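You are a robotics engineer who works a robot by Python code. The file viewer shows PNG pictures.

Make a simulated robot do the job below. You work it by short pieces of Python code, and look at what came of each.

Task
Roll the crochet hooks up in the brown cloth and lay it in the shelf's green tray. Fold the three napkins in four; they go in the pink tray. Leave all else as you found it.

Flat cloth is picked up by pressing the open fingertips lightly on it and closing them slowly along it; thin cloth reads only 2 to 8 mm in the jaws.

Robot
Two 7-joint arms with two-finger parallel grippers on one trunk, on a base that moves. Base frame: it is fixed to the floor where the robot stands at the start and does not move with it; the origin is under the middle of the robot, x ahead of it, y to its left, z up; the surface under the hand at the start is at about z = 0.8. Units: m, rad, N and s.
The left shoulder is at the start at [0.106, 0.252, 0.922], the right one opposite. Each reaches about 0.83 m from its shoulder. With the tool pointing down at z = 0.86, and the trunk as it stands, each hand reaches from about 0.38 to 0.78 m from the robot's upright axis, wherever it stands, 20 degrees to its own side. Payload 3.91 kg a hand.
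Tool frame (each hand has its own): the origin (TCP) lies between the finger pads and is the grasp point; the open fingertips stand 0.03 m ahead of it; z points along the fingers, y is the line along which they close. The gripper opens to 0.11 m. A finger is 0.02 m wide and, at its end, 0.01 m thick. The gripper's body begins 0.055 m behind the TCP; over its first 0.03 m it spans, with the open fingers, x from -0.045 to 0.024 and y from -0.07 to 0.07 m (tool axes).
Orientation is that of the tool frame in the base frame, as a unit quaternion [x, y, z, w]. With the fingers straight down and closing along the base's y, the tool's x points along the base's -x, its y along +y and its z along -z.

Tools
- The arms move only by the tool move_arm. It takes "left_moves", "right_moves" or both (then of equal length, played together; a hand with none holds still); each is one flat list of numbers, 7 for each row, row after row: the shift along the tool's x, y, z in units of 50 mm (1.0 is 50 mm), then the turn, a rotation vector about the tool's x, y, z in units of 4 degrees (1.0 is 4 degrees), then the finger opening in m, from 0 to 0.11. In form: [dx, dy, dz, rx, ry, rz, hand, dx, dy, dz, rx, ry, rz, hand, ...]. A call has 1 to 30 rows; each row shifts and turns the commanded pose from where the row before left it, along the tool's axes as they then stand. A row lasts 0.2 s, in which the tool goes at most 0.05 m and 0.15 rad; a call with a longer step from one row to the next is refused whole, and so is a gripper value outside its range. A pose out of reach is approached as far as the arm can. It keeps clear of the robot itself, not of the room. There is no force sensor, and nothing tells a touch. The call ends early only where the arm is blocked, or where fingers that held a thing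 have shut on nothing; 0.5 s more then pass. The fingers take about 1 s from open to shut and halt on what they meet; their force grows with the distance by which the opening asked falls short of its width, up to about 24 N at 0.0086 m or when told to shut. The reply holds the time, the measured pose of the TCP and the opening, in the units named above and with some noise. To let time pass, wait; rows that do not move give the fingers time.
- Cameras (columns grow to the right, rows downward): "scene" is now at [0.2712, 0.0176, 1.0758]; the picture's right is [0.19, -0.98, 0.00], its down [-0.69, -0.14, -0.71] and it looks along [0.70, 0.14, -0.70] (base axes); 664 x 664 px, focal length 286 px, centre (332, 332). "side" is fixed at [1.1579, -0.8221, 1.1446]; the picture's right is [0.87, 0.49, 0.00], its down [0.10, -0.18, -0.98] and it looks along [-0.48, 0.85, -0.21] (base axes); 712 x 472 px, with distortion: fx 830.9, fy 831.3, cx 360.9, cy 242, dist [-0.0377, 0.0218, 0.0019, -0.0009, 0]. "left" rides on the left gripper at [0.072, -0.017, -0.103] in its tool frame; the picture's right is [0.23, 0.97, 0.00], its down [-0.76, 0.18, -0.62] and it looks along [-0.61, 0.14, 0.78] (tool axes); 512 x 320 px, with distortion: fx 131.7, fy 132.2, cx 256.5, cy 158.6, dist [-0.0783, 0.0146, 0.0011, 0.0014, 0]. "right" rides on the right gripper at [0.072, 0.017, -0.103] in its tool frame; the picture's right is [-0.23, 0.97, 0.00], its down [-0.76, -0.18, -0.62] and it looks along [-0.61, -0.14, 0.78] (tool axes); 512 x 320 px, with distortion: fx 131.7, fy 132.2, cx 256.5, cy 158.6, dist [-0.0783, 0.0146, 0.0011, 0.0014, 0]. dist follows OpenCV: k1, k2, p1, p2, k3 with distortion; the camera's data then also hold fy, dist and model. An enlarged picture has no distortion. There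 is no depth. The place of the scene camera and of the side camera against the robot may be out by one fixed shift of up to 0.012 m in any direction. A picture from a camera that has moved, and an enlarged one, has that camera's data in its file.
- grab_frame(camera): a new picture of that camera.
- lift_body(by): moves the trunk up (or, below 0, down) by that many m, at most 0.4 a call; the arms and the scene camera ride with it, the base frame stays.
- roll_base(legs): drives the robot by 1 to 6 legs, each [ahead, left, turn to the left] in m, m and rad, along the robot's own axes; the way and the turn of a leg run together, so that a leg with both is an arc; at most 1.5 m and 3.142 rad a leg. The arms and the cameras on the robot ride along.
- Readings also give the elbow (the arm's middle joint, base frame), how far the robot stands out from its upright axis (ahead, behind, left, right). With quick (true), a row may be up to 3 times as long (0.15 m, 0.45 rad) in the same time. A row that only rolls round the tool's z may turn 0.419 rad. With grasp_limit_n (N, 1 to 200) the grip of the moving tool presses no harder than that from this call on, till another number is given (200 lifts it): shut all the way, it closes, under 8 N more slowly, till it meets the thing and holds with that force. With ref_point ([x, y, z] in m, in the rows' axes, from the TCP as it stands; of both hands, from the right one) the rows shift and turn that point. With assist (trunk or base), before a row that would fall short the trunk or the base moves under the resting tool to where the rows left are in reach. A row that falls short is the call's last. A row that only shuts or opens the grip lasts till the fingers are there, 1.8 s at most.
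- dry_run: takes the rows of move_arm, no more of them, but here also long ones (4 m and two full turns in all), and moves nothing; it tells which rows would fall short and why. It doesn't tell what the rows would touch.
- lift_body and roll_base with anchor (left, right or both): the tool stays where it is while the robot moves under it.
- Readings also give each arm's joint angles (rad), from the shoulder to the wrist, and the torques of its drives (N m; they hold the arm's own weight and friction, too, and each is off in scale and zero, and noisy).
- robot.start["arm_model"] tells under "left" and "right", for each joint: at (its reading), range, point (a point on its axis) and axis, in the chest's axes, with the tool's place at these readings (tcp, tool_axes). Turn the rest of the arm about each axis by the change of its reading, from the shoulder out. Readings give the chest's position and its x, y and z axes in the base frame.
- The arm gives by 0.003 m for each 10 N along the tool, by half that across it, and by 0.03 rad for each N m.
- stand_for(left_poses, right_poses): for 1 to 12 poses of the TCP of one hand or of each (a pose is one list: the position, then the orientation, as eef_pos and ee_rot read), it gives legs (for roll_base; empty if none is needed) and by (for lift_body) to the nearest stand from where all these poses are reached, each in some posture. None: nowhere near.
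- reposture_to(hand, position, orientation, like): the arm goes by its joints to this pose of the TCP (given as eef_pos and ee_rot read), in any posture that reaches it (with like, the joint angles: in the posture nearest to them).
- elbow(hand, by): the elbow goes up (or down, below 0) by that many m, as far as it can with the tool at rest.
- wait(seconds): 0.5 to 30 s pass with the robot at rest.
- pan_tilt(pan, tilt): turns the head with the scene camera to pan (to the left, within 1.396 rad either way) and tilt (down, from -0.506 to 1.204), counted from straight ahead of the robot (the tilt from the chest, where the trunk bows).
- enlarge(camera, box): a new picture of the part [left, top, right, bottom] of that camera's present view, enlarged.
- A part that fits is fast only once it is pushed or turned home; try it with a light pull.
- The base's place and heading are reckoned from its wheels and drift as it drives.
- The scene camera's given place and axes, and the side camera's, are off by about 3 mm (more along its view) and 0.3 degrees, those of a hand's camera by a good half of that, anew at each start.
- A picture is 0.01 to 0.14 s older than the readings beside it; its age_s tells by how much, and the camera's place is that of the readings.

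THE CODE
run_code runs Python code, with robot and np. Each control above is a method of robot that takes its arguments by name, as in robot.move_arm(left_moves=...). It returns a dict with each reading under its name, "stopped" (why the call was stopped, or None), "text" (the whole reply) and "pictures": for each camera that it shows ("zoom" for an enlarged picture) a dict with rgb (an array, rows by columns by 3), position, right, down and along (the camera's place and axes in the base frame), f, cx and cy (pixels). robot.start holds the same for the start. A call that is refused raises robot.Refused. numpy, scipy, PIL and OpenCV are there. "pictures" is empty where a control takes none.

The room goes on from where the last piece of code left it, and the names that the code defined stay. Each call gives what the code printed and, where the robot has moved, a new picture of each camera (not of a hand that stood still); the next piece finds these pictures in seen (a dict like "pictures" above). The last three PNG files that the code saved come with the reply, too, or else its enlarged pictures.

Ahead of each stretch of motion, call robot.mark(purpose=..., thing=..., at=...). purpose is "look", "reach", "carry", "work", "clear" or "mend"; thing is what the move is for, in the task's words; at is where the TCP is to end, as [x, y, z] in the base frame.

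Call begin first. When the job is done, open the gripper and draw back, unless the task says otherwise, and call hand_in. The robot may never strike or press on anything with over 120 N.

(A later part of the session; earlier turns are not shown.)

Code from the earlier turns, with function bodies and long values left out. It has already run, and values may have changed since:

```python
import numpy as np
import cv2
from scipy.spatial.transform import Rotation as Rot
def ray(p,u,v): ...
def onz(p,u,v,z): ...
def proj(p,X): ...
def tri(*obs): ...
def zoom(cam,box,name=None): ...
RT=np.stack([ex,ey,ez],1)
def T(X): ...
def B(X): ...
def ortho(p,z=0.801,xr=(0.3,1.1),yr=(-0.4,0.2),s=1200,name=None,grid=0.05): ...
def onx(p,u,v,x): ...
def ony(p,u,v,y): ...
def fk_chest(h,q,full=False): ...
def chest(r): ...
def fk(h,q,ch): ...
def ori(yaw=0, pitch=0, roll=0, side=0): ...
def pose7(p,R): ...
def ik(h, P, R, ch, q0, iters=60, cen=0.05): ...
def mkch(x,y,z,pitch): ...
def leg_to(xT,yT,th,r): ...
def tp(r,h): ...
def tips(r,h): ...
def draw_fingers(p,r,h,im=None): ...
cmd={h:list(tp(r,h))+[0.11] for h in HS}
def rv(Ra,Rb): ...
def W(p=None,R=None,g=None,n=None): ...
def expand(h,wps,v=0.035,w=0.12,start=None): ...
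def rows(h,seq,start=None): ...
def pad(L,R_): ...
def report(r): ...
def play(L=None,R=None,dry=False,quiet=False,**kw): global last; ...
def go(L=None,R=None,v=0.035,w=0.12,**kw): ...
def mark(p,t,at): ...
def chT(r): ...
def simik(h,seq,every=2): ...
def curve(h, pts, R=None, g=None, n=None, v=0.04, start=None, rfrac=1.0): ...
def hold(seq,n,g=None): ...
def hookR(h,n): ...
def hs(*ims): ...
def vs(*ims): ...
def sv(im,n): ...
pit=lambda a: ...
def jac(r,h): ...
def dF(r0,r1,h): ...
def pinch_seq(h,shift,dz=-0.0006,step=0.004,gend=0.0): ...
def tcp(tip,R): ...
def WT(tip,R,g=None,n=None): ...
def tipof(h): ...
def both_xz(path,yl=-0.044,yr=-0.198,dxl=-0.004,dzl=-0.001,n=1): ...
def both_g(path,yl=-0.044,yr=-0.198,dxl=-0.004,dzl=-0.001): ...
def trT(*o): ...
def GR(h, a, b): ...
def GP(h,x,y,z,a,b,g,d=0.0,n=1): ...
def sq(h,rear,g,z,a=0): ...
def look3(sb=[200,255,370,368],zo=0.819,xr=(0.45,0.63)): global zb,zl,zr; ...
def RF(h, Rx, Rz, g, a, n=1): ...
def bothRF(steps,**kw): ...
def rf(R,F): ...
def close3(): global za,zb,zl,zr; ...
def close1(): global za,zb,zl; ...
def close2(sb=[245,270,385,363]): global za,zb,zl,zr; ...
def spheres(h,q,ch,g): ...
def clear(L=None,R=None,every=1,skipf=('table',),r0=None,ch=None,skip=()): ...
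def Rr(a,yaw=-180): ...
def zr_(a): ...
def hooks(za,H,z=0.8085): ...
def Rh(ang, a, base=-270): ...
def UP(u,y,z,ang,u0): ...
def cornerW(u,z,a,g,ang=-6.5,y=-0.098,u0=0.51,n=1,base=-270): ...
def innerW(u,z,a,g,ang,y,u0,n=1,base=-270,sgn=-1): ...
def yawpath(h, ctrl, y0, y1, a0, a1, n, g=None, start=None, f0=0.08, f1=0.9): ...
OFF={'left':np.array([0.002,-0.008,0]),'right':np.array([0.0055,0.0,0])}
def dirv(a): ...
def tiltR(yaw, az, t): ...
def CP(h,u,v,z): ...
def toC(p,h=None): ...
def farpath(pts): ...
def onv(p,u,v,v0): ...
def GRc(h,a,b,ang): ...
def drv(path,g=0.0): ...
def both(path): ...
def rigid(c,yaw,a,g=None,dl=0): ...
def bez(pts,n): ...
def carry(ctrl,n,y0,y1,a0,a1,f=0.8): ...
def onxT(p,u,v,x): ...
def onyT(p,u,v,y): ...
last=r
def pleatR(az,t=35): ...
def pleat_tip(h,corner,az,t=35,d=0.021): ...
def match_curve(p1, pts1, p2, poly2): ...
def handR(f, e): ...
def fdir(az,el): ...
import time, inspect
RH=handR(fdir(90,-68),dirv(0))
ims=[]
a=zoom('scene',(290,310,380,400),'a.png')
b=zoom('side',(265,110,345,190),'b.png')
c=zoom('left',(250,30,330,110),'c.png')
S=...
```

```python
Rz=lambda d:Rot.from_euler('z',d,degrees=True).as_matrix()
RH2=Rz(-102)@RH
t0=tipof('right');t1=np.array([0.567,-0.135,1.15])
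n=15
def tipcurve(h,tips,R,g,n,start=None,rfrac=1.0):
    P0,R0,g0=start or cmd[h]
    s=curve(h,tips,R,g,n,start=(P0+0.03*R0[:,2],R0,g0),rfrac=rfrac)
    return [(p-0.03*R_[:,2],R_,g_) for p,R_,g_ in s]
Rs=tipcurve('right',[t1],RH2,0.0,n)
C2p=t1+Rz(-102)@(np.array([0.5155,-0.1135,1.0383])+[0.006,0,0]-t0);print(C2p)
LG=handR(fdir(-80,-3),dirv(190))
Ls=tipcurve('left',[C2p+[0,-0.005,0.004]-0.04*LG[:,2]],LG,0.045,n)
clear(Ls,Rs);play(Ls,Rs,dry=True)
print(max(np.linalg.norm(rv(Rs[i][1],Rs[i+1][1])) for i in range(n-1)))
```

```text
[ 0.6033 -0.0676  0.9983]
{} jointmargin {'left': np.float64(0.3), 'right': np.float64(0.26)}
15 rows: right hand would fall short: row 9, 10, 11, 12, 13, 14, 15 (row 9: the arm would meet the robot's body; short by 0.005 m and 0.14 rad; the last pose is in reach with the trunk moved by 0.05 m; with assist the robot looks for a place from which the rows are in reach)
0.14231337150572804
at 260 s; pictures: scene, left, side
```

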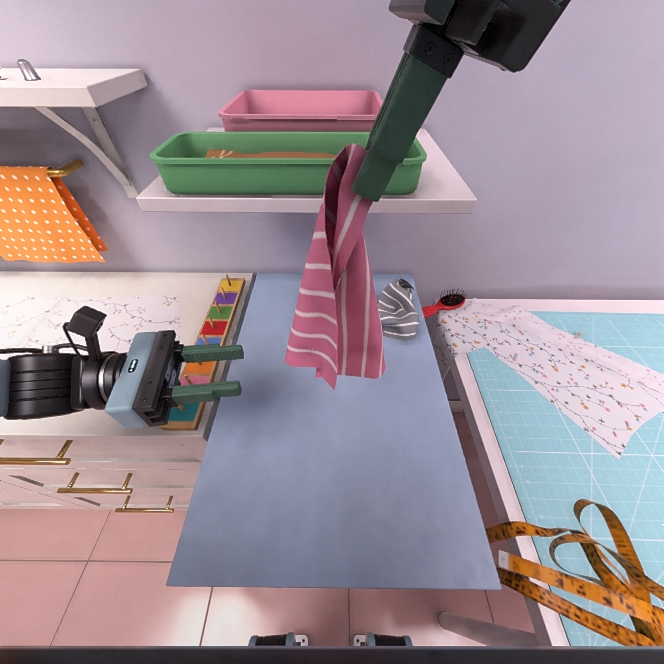

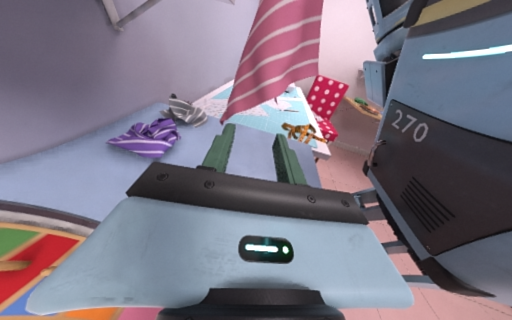

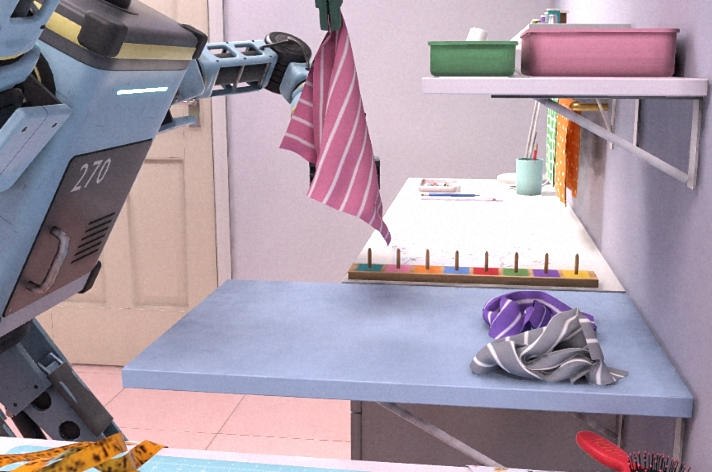

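```python
for lean,t1 in [(14,(0.585,-0.155,1.14)),(22,(0.595,-0.165,1.135))]:
    RH2=Rz(-102)@handR(fdir(90,-90+lean),dirv(0));t1=np.array(t1)
    Rs=tipcurve('right',[t1],RH2,0.0,n)
    C2p=t1+Rz(-102)@(np.array([0.5155,-0.1135,1.0383])+[0.006,0,0]-t0);print(C2p)
    Ls=tipcurve('left',[C2p+[0,-0.005,0.004]-0.04*LG[:,2]],LG,0.045,n)
    clear(Ls,Rs);play(Ls,Rs,dry=True)
```

```text
[ 0.6213 -0.0876  0.9883]
{} jointmargin {'left': np.float64(0.36), 'right': np.float64(0.28)}
15 rows: every row is in reach
[ 0.6313 -0.0976  0.9833]
{} jointmargin {'left': np.float64(0.37), 'right': np.float64(0.28)}
15 rows: every row is in reach
at 260 s; pictures: scene, side
```

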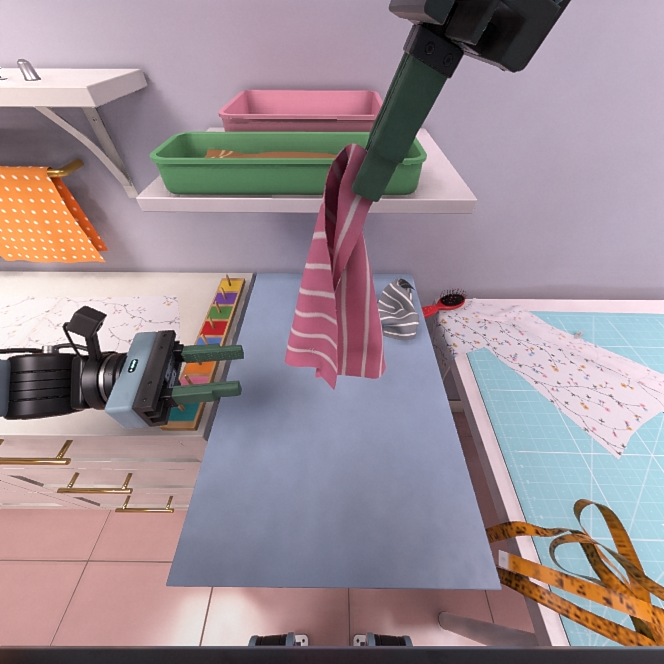

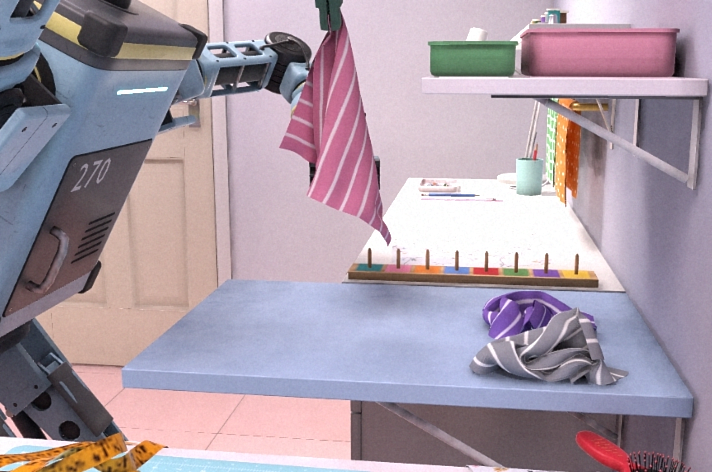

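```python
mark('reach','pink napkin',Ls[-1][0])
r=play(Ls,Rs)
time.sleep(2.0)
a=zoom('scene',(250,290,400,440),'a.png');b=zoom('side',(290,120,430,260),'b.png');c=zoom('left',(180,30,340,190),'c.png')
```

```text
l P [ 0.6172 -0.0331  0.9911] err [-1.9  0.6  0.1] rot0.4 g 0.0451 q [ 2.09  0.99 -2.    2.11  0.64  0.39 -2.47] elb [0.44 0.4  1.11]
r P [ 0.5844 -0.1634  1.1622] err [ 0.4 -0.8 -0.6] rot0.3 g 0.0017 q [ 2.7   0.37 -1.53  1.93 -1.3   1.69  1.77] elb [ 0.5  -0.46  1.31]
at 265 s; pictures: scene, right, left, side, a.png, b.png, c.png
```

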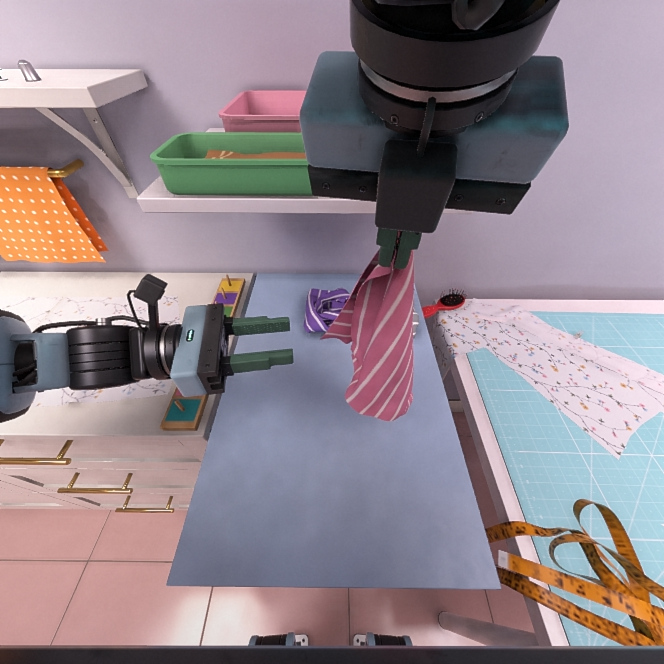

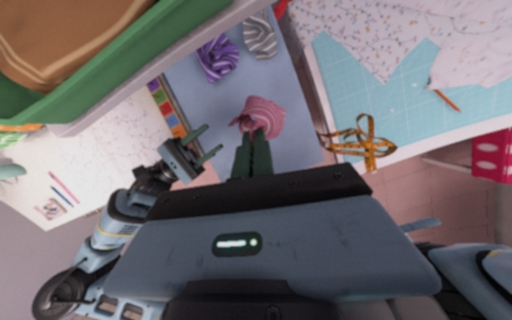

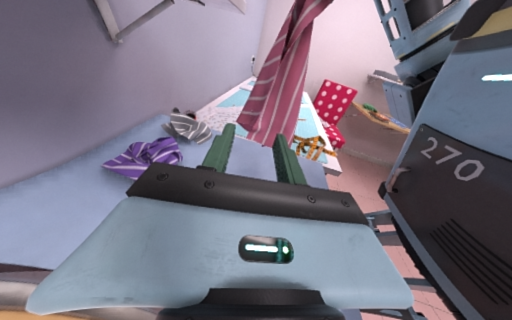

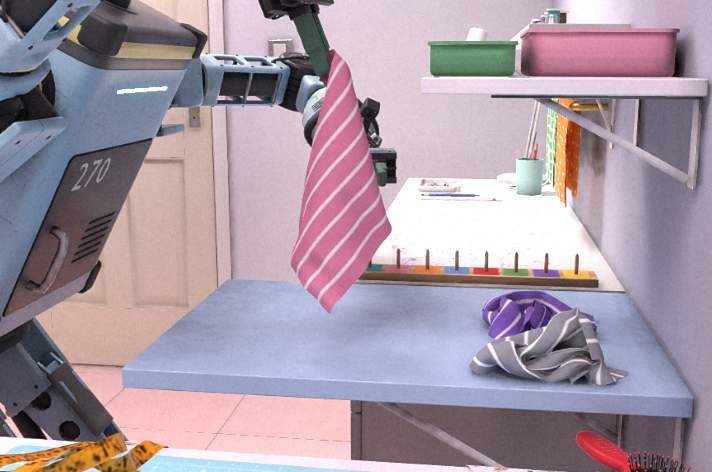

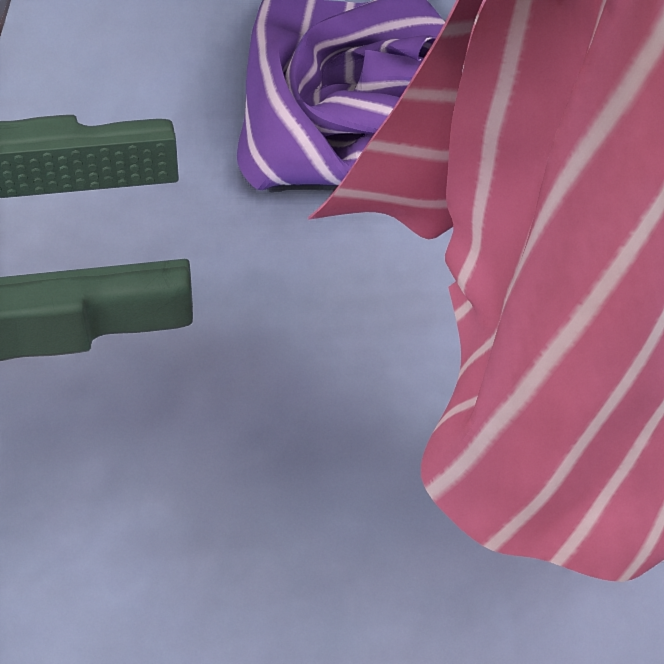

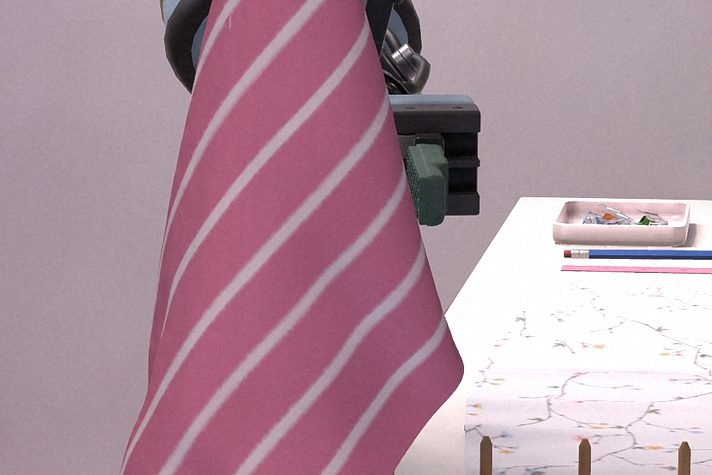

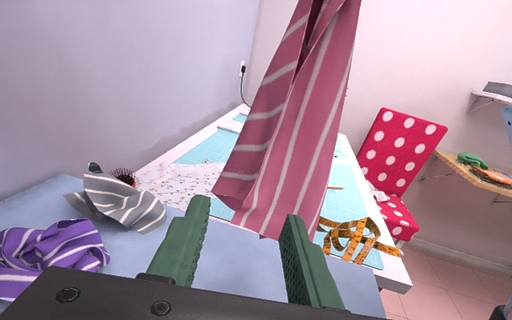

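```python
c=zoom('left',(230,85,300,150),'c.png')
o,d=ray(a,309,217) if len(inspect.signature(ray).parameters)==3 else (None,None)
```

```text
at 265 s; pictures: c.png
```

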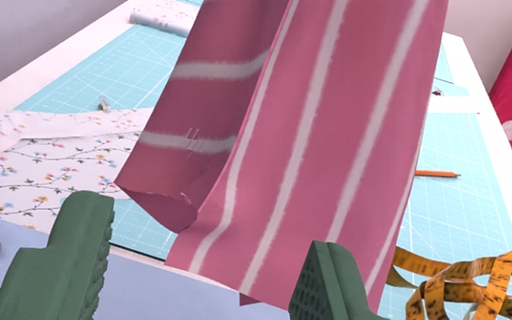

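```python
print(trT((a,309,217),(c,114,182)))
print(trT((a,337,191),(c,138,137)),trT((a,370,146),(c,172,72)))
S=match_curve(a,[(337,191),(375,196),(410,202),(445,205)],c,[(138,137),(170,143),(200,147),(236,144),(260,140)])
S2=match_curve(a,[(309,217),(345,213),(385,214),(430,238)],c,[(114,182),(135,200),(160,222),(180,234),(197,220)])
print(np.degrees(np.arctan2(*(S[1:]-S[0])[:,1::-1].T)))
# fingertip check in scene cam
tl=tp(last,'left');tt=tl[0]+0.03*tl[1][:,2]
print(tt,[proj(a,B(tt-OFF['left']+s*0.0225*tl[1][:,1]+u*0.008*tl[1][:,0])) for s in(-1,1) for u in (-1,1)],OFF)
```

```text
(array([ 0.6475, -0.0954,  0.976 ]), [0.0128, 0.0128])
(array([ 0.6458, -0.1041,  0.9883]), [0.0111, 0.0111]) (array([ 0.6434, -0.1137,  1.0072]), [0.0081, 0.0081])
(337, 191) [258. 140.] [ 0.6195 -0.1039  1.0041] [0.0016, 0.0016]
(375, 196) [259. 140.] [ 0.6199 -0.1148  1.0006] [0.001, 0.001]
(410, 202) [259. 140.] [ 0.6203 -0.125   0.9969] [0.0007, 0.0007]
(445, 205) [258. 140.] [ 0.6213 -0.1354  0.9935] [0.0, 0.0]
(309, 217) [180. 234.] [ 0.6341 -0.0943  0.9745] [0.0015, 0.0015]
(345, 213) [176. 231.] [ 0.6379 -0.1052  0.9698] [0.0, 0.0]
(385, 214) [166. 226.] [ 0.643  -0.1181  0.9634] [0.0, 0.0]
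(430, 238) [176. 232.] [ 0.6409 -0.1331  0.9536] [0.0, 0.0]
[-87.7031 -87.6674 -86.7054]
[ 0.6222 -0.0627  0.9896] [array([[183.0601, 187.1004]]), array([[180.0864, 152.089 ]]), array([[193.8082, 302.0047]]), array([[190.949 , 267.9518]])] {'left': array([ 0.006, -0.004,  0.   ]), 'right': array([0.0055, 0.    , 0.    ])}
at 265 s; pictures: none, as the robot has not moved
```

```python
a=zoom('scene',(290,290,380,380),'a.png');c=zoom('left',(230,85,300,135));e=zoom('right',(215,90,295,140))
sv(vs(cv2.resize(c['rgb'],None,fx=2,fy=2,interpolation=cv2.INTER_CUBIC),cv2.resize(e['rgb'],None,fx=2,fy=2,interpolation=cv2.INTER_CUBIC)),'c.png')
```

```text
at 265 s; pictures: a.png, c.png
```

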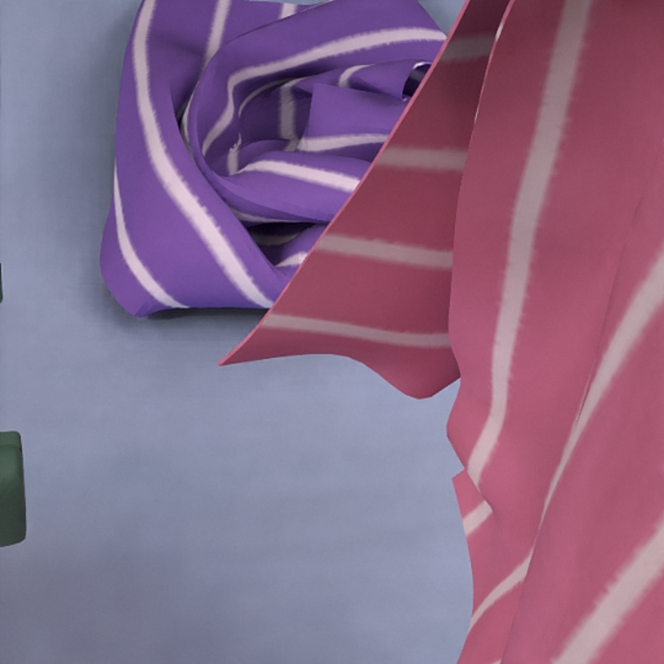

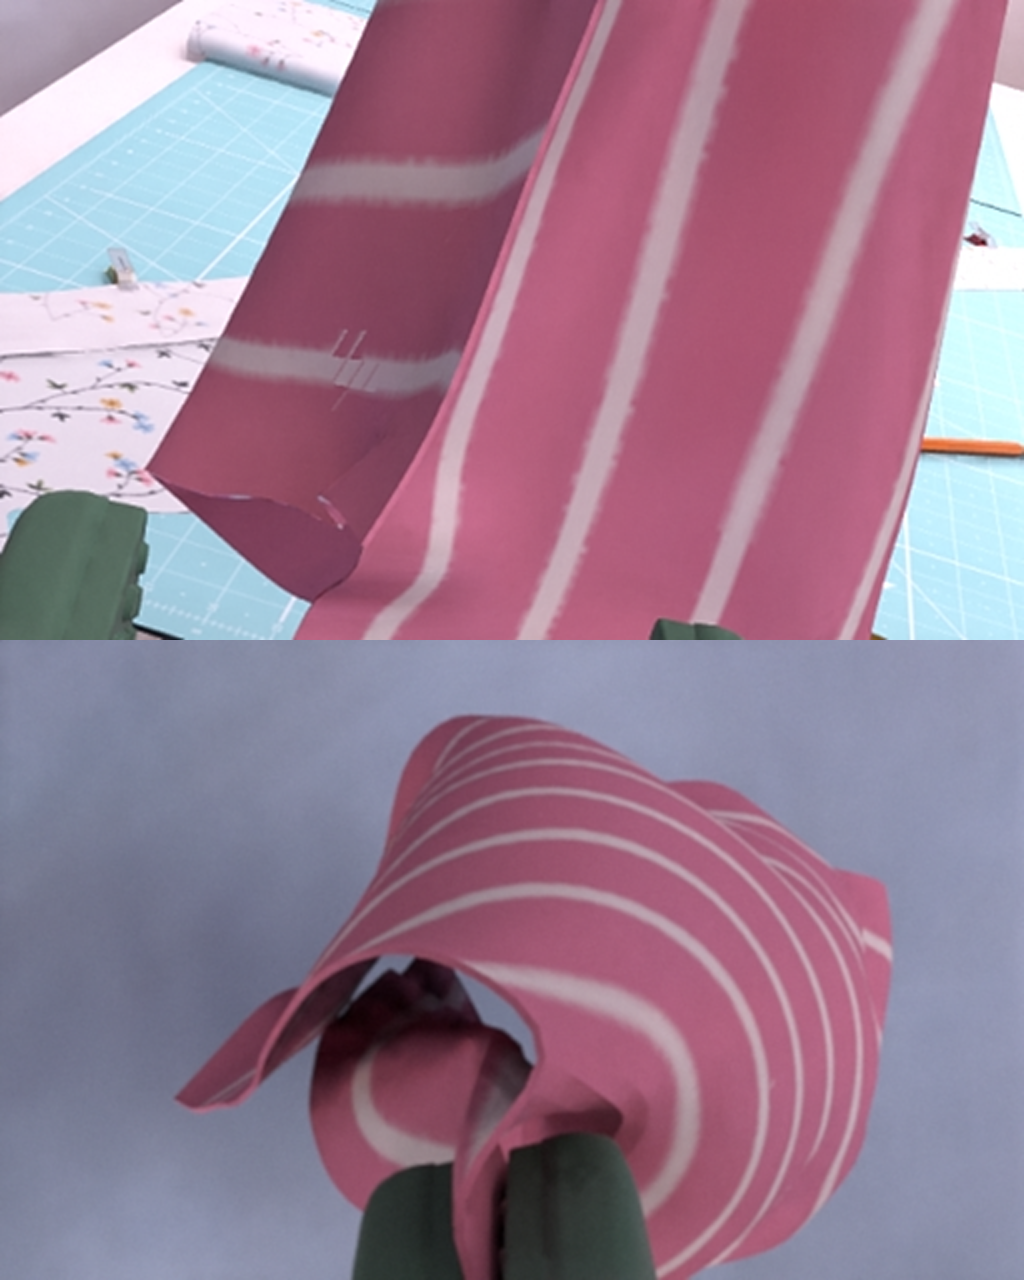

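```python
print(trT((a,219,365),(e,88,231)),trT((a,219,365),(c,172,263)),trT((c,172,263),(e,88,231)))
S2=match_curve(a,[(219,365),(270,358),(330,354),(370,365),(420,398)],c,[(172,263),(150,254),(115,248),(73,235)])
S2=match_curve(a,[(219,365),(270,358),(330,354),(370,365)],e,[(88,231),(110,205),(135,178),(150,174),(170,150)])
```

```text
(array([ 0.6326, -0.0933,  0.9734]), [0.0005, 0.0005]) (array([ 0.6308, -0.0952,  0.9821]), [0.0045, 0.0045]) (array([ 0.633 , -0.0961,  0.9848]), [0.0012, 0.0012])
(219, 365) [172. 263.] [ 0.6308 -0.0952  0.9821] [0.0045, 0.0045]
(270, 358) [172. 263.] [ 0.6331 -0.1041  0.9787] [0.0027, 0.0027]
(330, 354) [172. 263.] [ 0.6355 -0.115   0.9744] [0.0009, 0.0009]
(370, 365) [172. 263.] [ 0.6362 -0.1227  0.9704] [0.001, 0.001]
(420, 398) [172. 263.] [ 0.6359 -0.133   0.9637] [0.0028, 0.0028]
(219, 365) [ 90. 229.] [ 0.6333 -0.0937  0.9723] [0.0, 0.0]
(270, 358) [109. 206.] [ 0.638  -0.1033  0.9688] [0.0, 0.0]
(330, 354) [132. 181.] [ 0.6432 -0.1148  0.964 ] [0.0, 0.0]
(370, 365) [152. 171.] [ 0.6436 -0.1227  0.9602] [0.0, 0.0]
at 265 s; pictures: none, as the robot has not moved
```

```python
im=cv2.resize(c['rgb'],None,fx=2,fy=2,interpolation=cv2.INTER_CUBIC)
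for z in (0.965,0.973,0.98,0.985):
    o,d=ray(a,219,365);o=T(o);d=RT.T@d;X=o+d*(z-o[2])/d[2]
    uv=proj(c,B(X+OFF['left']))[0];print(np.round(X,4),uv,proj(e,B(X+OFF['right']))[0]);cv2.circle(im,tuple(int(2*k) for k in uv),4,(0,255,0),1)
sv(im,'c.png')
```

```text
[ 0.6394 -0.0933  0.965 ] [111.3971 321.4967] [ 81.114  200.0417]
[ 0.6327 -0.0938  0.973 ] [144.5652 299.7757] [ 83.8832 216.4615]
[ 0.6269 -0.0942  0.98  ] [174.9768 279.8598] [ 86.3986 231.3765]
[ 0.6227 -0.0945  0.985 ] [197.545  265.0804] [ 88.2508 242.3593]
at 265 s; pictures: c.png
```

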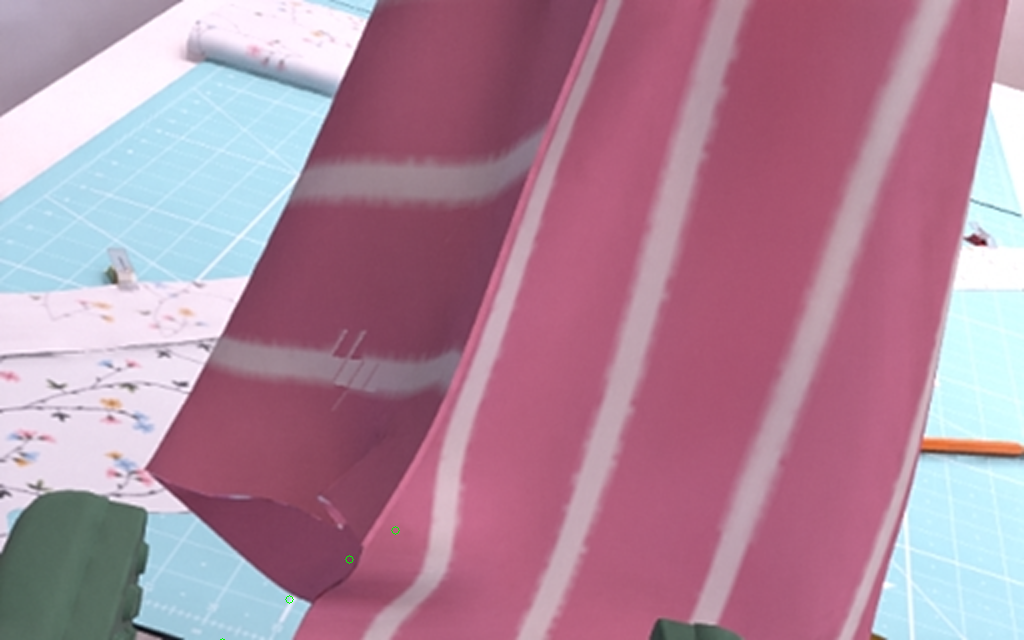

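```python
C2=np.array([0.627,-0.0942,0.98])+OFF['left']+[0.002,0,0]
LG=handR(fdir(-72,-3),dirv(198))
gl=C2+0.022*LG[:,2]+[0,0,0.005]
print(gl,tipof('left'))
Ls=tipcurve('left',[gl-0.03*LG[:,2],gl],LG,0.032,4)
Ls+=hold(Ls,1,0.0)
mark('reach','pink napkin',Ls[-1][0])
r=play(Ls,None)
a=zoom('scene',(270,280,390,400));c=zoom('left',(210,80,310,180))
sv(hs(a['rgb'],c['rgb']),'a.png')
```

```text
[ 0.6418 -0.1191  0.9838] [ 0.6244 -0.0632  0.9894]
l P [ 0.6305 -0.0898  0.9862] err [-2.   0.8  0.8] rot0.3 g 0.0017 q [ 1.63  0.87 -1.48  2.14  0.79  0.   -2.72] elb [0.45 0.37 1.02]
r P [ 0.5843 -0.1634  1.1623] err [ 0.3 -0.7 -0.5] rot0.5 g 0.0017 q [ 2.7   0.37 -1.53  1.93 -1.3   1.68  1.77] elb [ 0.5  -0.46  1.31]
at 267 s; pictures: scene, left, side, a.png
```

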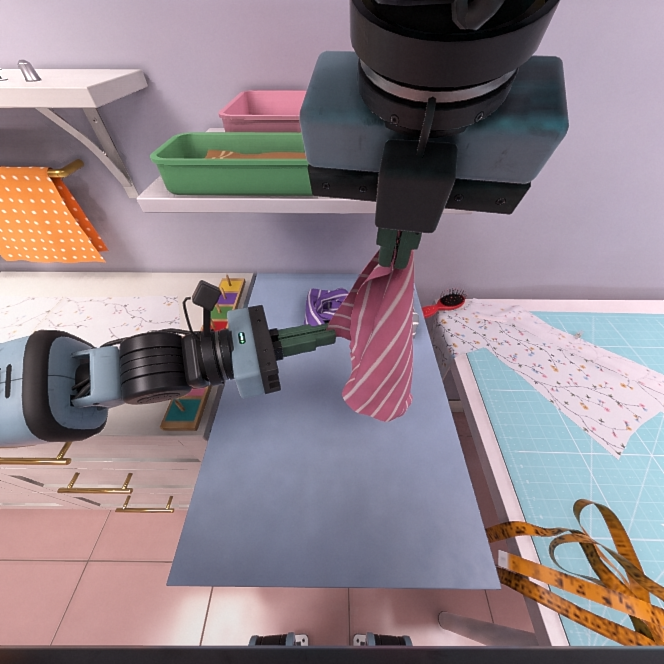

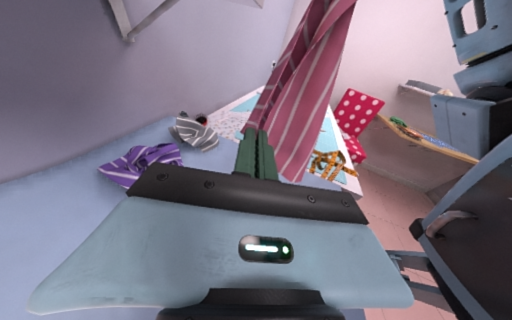

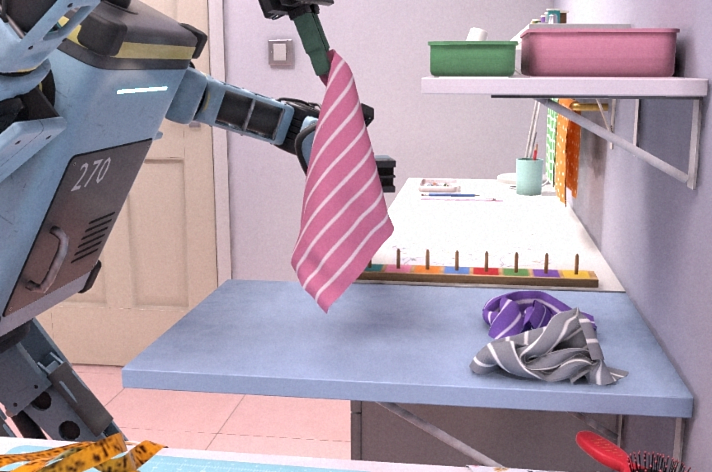

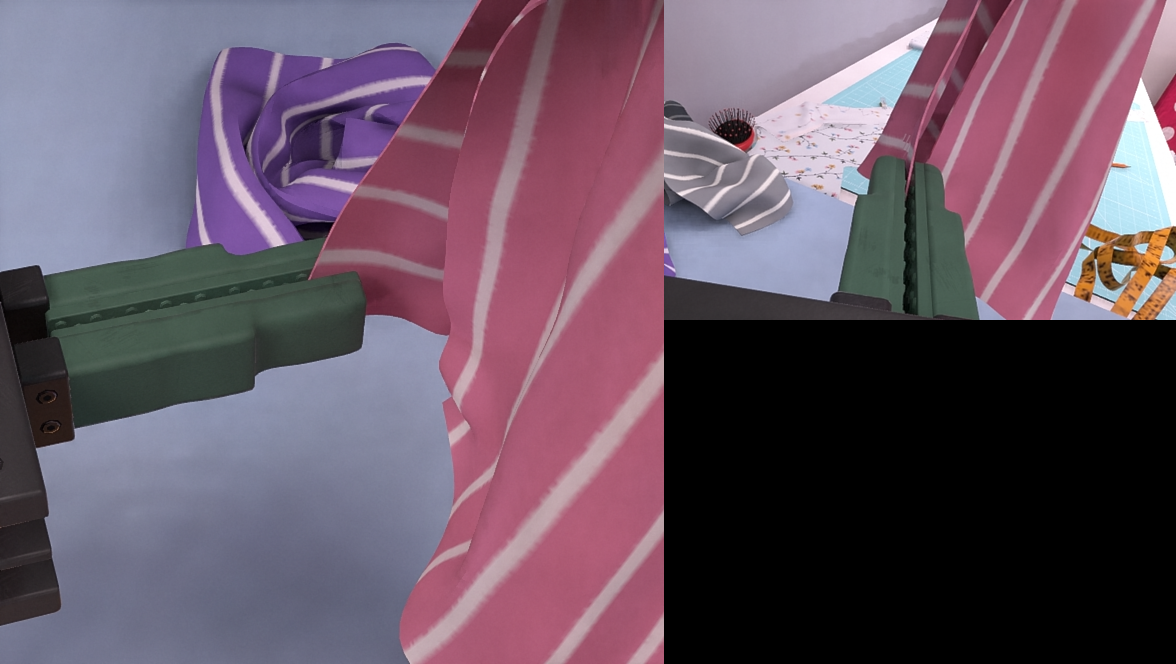

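```python
def curtR(h,lean,pitch=0):
    R_=handR(fdir(-90,-90+lean),(-1,0,0)) if h=='left' else handR(fdir(90,-90+lean),(1,0,0))
    return Rot.from_euler('y',-pitch,degrees=True).as_matrix()@R_
n=16
Ls=tipcurve('left',[(0.62,-0.04,1.0),(0.545,-0.028,1.07)],curtR('left',20),0.0,n)
Rs=tipcurve('right',[(0.58,-0.21,1.13),(0.545,-0.203,1.07)],curtR('right',8),0.0,n)
def dists(Ls,Rs): print(np.round([np.linalg.norm(a[0]+0.03*a[1][:,2]-b[0]-0.03*b[1][:,2]) for a,b in zip(Ls,Rs)],3))
dists(Ls,Rs);clear(Ls,Rs);play(Ls,Rs,dry=True)
```

```text
[0.166 0.168 0.17  0.172 0.174 0.175 0.176 0.177 0.177 0.176 0.176 0.175 0.175 0.175 0.175 0.175]
{} jointmargin {'left': np.float64(0.12), 'right': np.float64(0.3)}
16 rows: every row is in reach
at 267 s; pictures: scene, side
```

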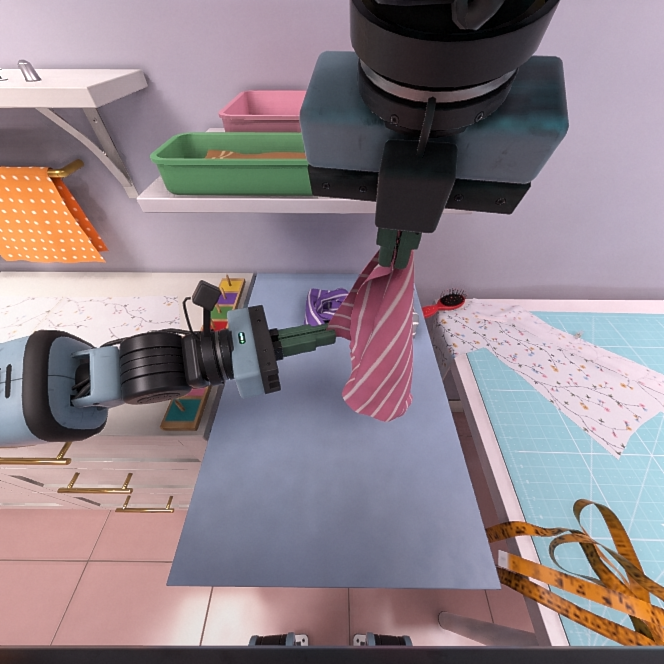

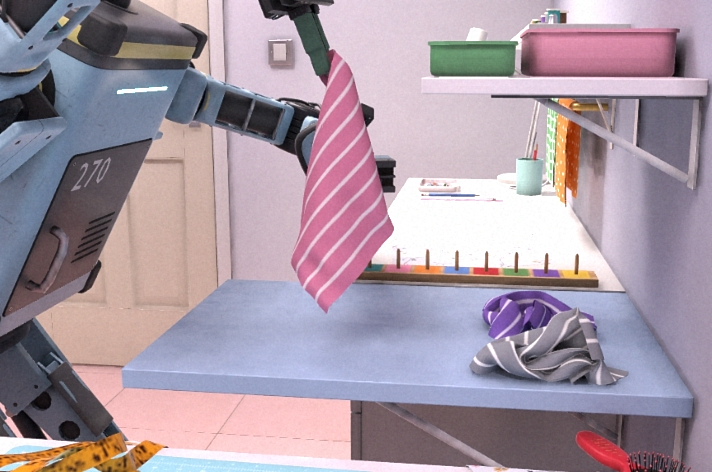

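```python
mark('work','pink napkin',Ls[-1][0])
r=play(Ls,Rs)
time.sleep(1.5)
a=zoom('scene',(170,220,500,550),'a.png');b=zoom('side',(190,90,450,330),'b.png')
```

```text
l P [ 0.5433 -0.0168  1.0993] err [-1.7  0.9  1.1] rot0.3 g 0.0017 q [ 2.65  0.75 -1.69  2.15 -0.99  1.24 -0.21] elb [0.46 0.34 1.26]
r P [ 0.5456 -0.2086  1.0999] err [ 0.6 -1.4  0.2] rot0.2 g 0.0017 q [ 2.33  0.61 -1.3   2.09 -1.16  1.68 -0.  ] elb [ 0.52 -0.53  1.2 ]
at 274 s; pictures: scene, right, left, side, a.png, b.png
```

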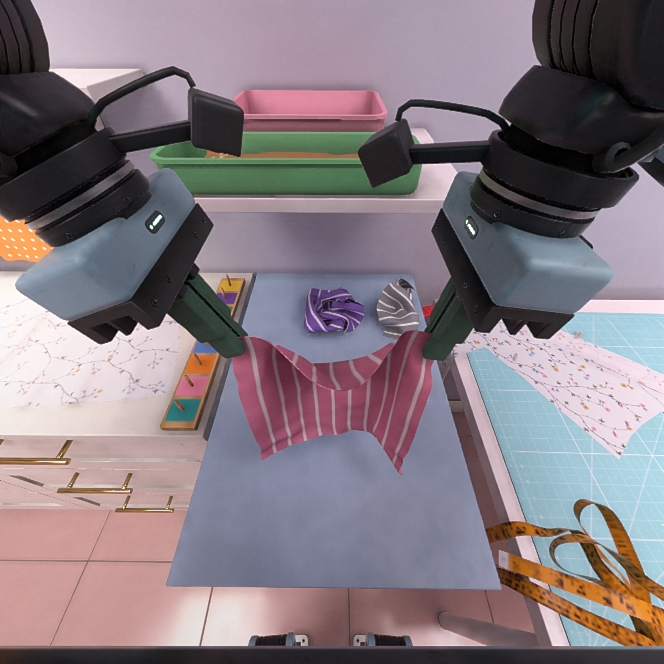

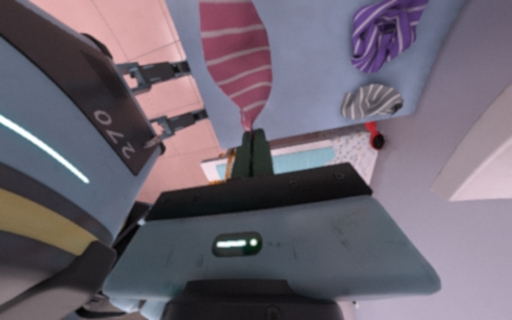

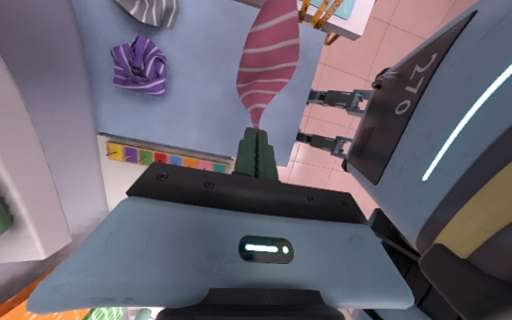

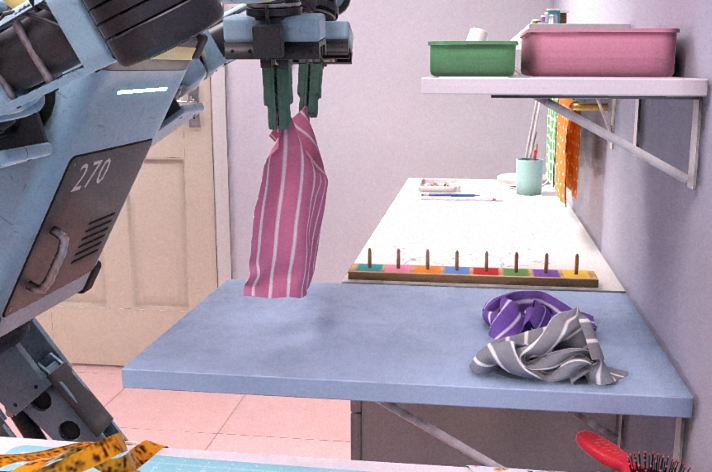

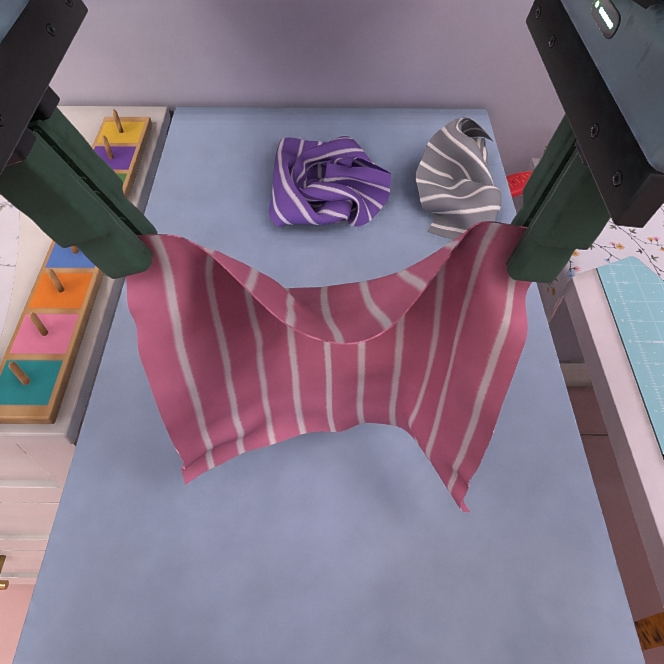

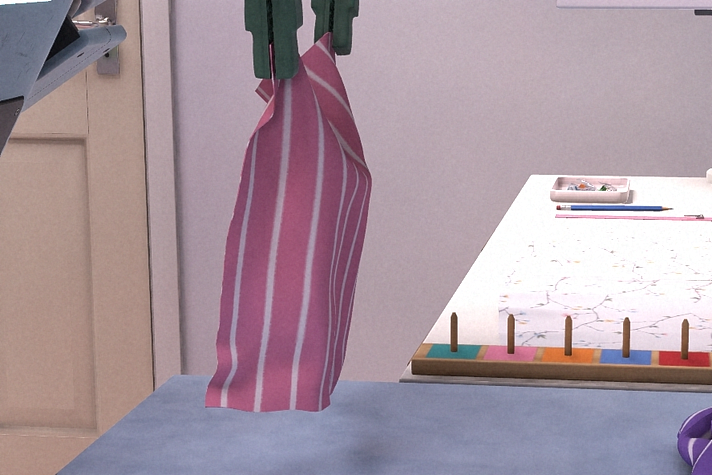

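```python
c=zoom('left',(200,0,340,140));e=zoom('right',(170,0,310,140))
sv(vs(cv2.resize(c['rgb'],None,fx=2,fy=2,interpolation=cv2.INTER_CUBIC),cv2.resize(e['rgb'],None,fx=2,fy=2,interpolation=cv2.INTER_CUBIC)),'c.png')
a=zoom('scene',(215,290,455,530),'a.png');b=zoom('side',(190,90,450,330),'b.png')
```

```text
at 274 s; pictures: c.png, a.png, b.png
```

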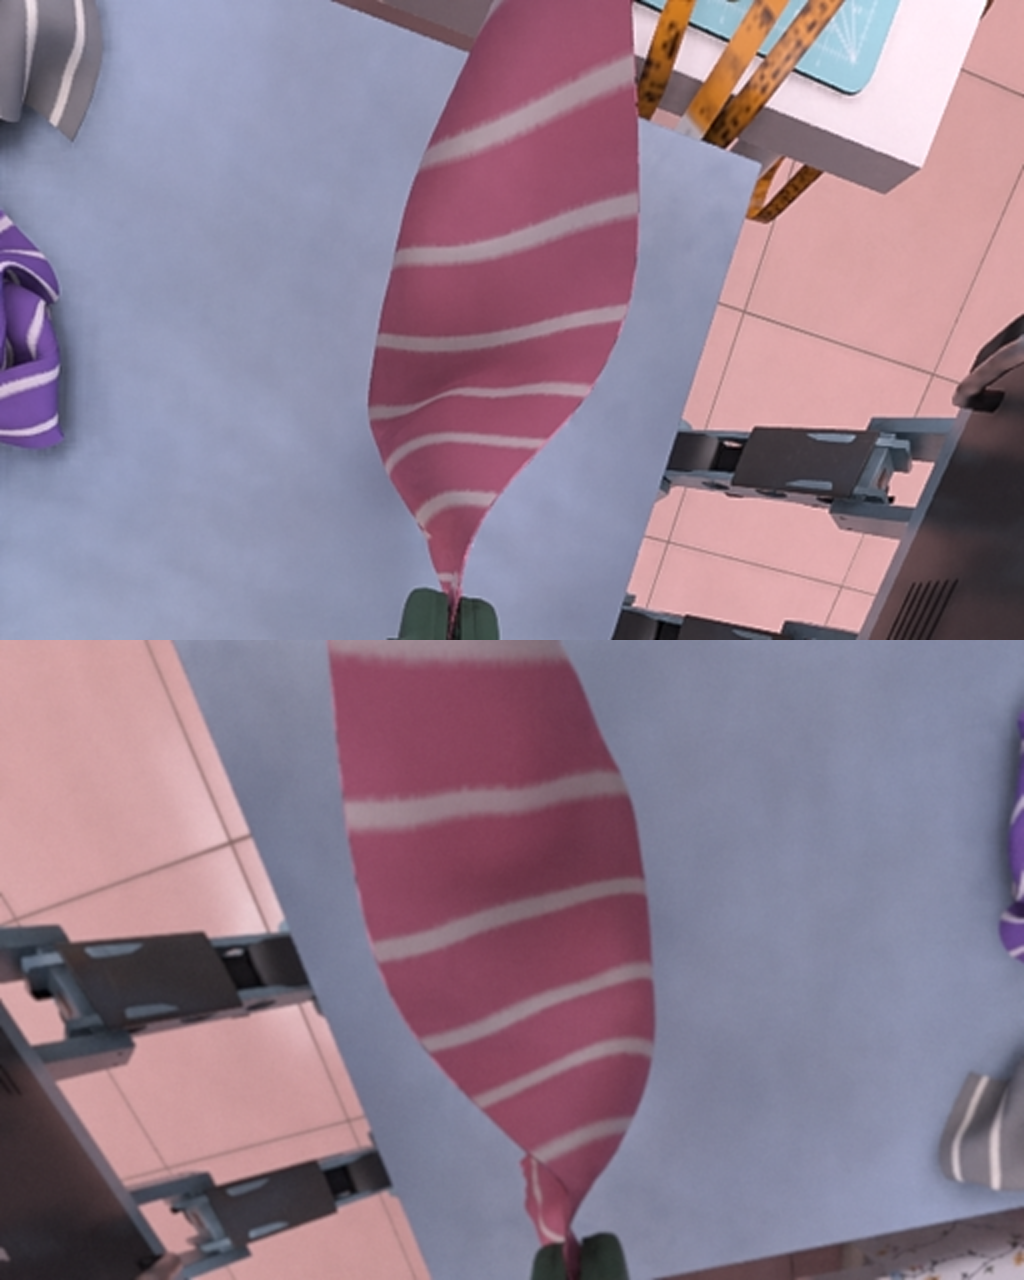

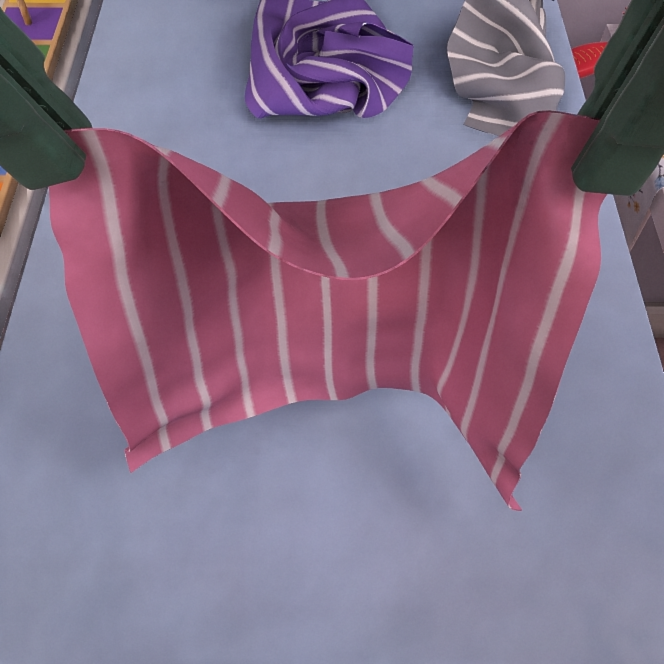

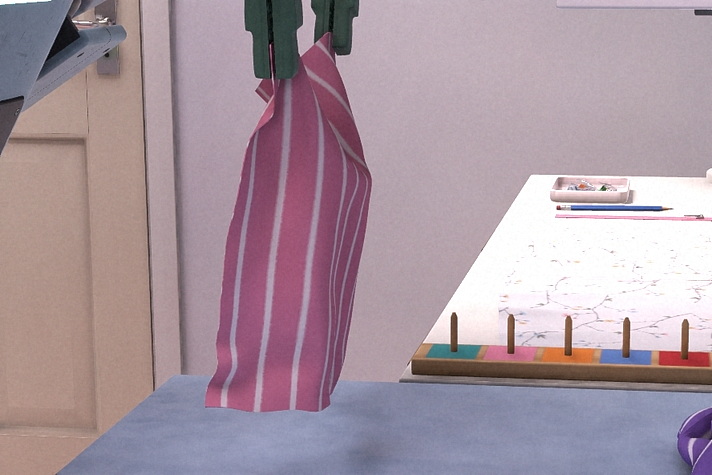

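```python
A=[(90,131),(165,153),(216,202),(273,252),(342,277),(410,255),(456,201)]
Cc=[(457,578),(495,497),(543,443),(590,390),(627,313),(637,203),(634,68)]
X=[trT((a,*p),(c,q[0]/2,q[1]/2)) for p,q in zip(A,Cc)]
for x in X: print(x)
X=np.array([x[0] for x in X]);print(np.linalg.norm(np.diff(X,axis=0),axis=1))
print('bottom R',trT((a,521,510),(b,206,407)))
print(trT((a,497,478),(b,223,408)),trT((a,465,433),(b,257,411)),trT((a,442,400),(b,293,409)))
```

```text
(array([ 0.5449, -0.0382,  1.0815]), [0.0034, 0.0034])
(array([ 0.5397, -0.0611,  1.0764]), [0.0018, 0.0018])
(array([ 0.5286, -0.0779,  1.0649]), [0.002, 0.002])
(array([ 0.5168, -0.0964,  1.0532]), [0.0017, 0.0017])
(array([ 0.5107, -0.1189,  1.0475]), [0.0014, 0.0014])
(array([ 0.517 , -0.1412,  1.0511]), [0.0011, 0.0011])
(array([ 0.5291, -0.156 ,  1.0653]), [0.0012, 0.0012])
[0.024  0.0232 0.0249 0.024  0.0235 0.0238]
bottom R (array([ 0.4889, -0.2083,  0.8605]), [0.0002, 0.0002])
(array([ 0.5011, -0.1999,  0.8588]), [0.0031, 0.0031]) (array([ 0.5225, -0.1875,  0.855 ]), [0.0053, 0.0053]) (array([ 0.5422, -0.1767,  0.8537]), [0.0036, 0.0036])
at 274 s; pictures: none, as the robot has not moved
```

```python
s1=onxT(a,90,131,0.5385);s9=onxT(a,553,113,0.541);print(s1,s9,tipof('left'),tipof('right'))
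print('left edge',onxT(a,49,190,0.5375),'right edge',onxT(a,606,196,0.540),'s10',onxT(a,579,193,0.540),'s1 low',onxT(a,106,190,0.5385))
print(8*0.024-np.linalg.norm(s1-s9))
```

```text
[ 0.5385 -0.0375  1.0881] [ 0.541  -0.1829  1.0947] [ 0.545 -0.028  1.07 ] [ 0.545 -0.203  1.07 ]
left edge [ 0.5375 -0.0169  1.0577] right edge [ 0.54   -0.2105  1.052 ] s10 [ 0.54   -0.2007  1.0538] s1 low [ 0.5385 -0.0361  1.0565]
0.046482184731501286
at 274 s; pictures: none, as the robot has not moved
```

```python
def twohand(path,yl,yr,pitch,leanL=20,leanR=8,g=0.0):
    # path: list of (x,z); yl,yr,pitch: scalars or lists
    n=len(path);f=lambda v:np.broadcast_to(np.array(v,float),(n,))
    L=[];R_=[]
    for (x,z),a_,b_,p_,ll,lr,gg in zip(path,f(yl),f(yr),f(pitch),f(leanL),f(leanR),f(g)):
        Rl=curtR('left',ll,p_);Rr=curtR('right',lr,p_)
        L.append((tcp((x+0.0015,a_,z-0.001),Rl),Rl,gg));R_.append((tcp((x-0.0005,b_,z+0.001),Rr),Rr,gg))
    return L,R_
def bz(pts,n): return [(p[0],p[2]) for p in bez([(x,0,z) for x,z in pts],n)]
p1=bz([(0.545,1.07),(0.525,1.06),(0.52,1.04)],4)
p2=bz([(0.52,1.04),(0.525,1.0),(0.60,0.955),(0.67,0.925)],10)
yl=np.r_[np.linspace(-0.028,-0.0065,5)[1:],[-0.0065]*10];yr=np.r_[np.linspace(-0.203,-0.2245,5)[1:],[-0.2245]*10]
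Ls,Rs=twohand(p1+p2,yl,yr,np.r_[[0]*4,np.linspace(0,12,10)])
p3=bz([(0.67,0.925),(0.62,0.925),(0.575,0.88),(0.57,0.82)],10)
L3,R3=twohand(p3,-0.0065,-0.2245,np.linspace(12,35,11)[1:])
clear(Ls+L3,Rs+R3);play(Ls+L3,Rs+R3,dry=True)
```

```text
{('left', 'shelf'): (np.float64(0.027), 13, 'wrist'), ('left', 'green'): (np.float64(0.032), 13, 'wrist'), ('right', 'shelf'): (np.float64(0.03), 12, 'body')} jointmargin {'left': np.float64(0.02), 'right': np.float64(0.02)}
24 rows: every row is in reach
at 274 s; pictures: scene, side
```

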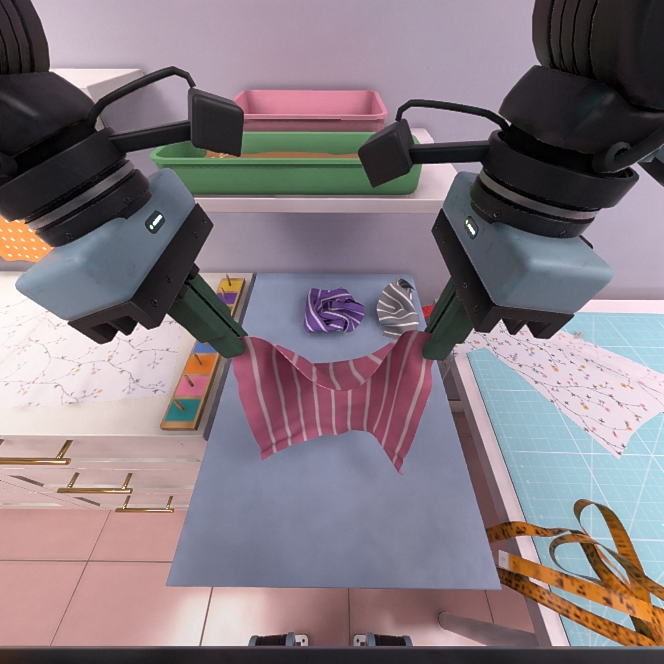

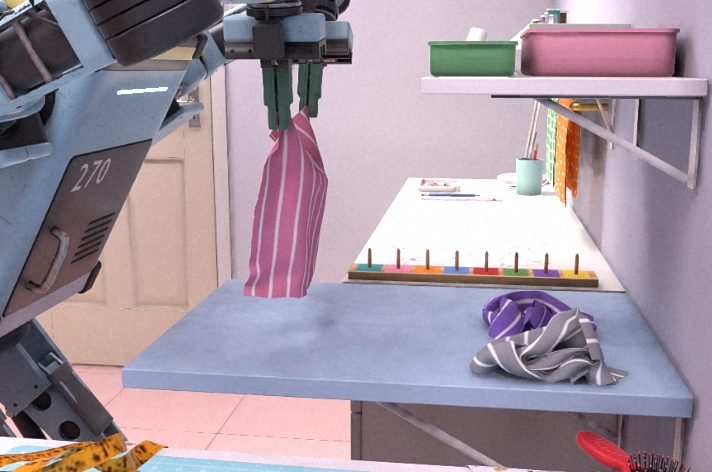

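```python
mark('work','pink napkin',Ls[-1][0])
r=play(Ls,Rs)
a=zoom('scene',(200,280,470,550),'a.png');b=zoom('side',(200,180,460,400),'b.png')
```

```text
l P [0.6642 0.0043 0.9514] err [-1.4  0.6 -0.2] rot0.5 g 0.0017 q [ 2.37  0.73 -1.92  2.   -1.48  0.95 -0.38] elb [0.49 0.34 1.19]
r P [ 0.6643 -0.2296  0.9549] err [ 1.  -0.9 -0.2] rot0.2 g 0.0017 q [ 2.07  0.66 -1.52  1.98 -1.71  1.43 -0.26] elb [ 0.52 -0.54  1.12]
at 278 s; pictures: scene, right, left, side, a.png, b.png
```

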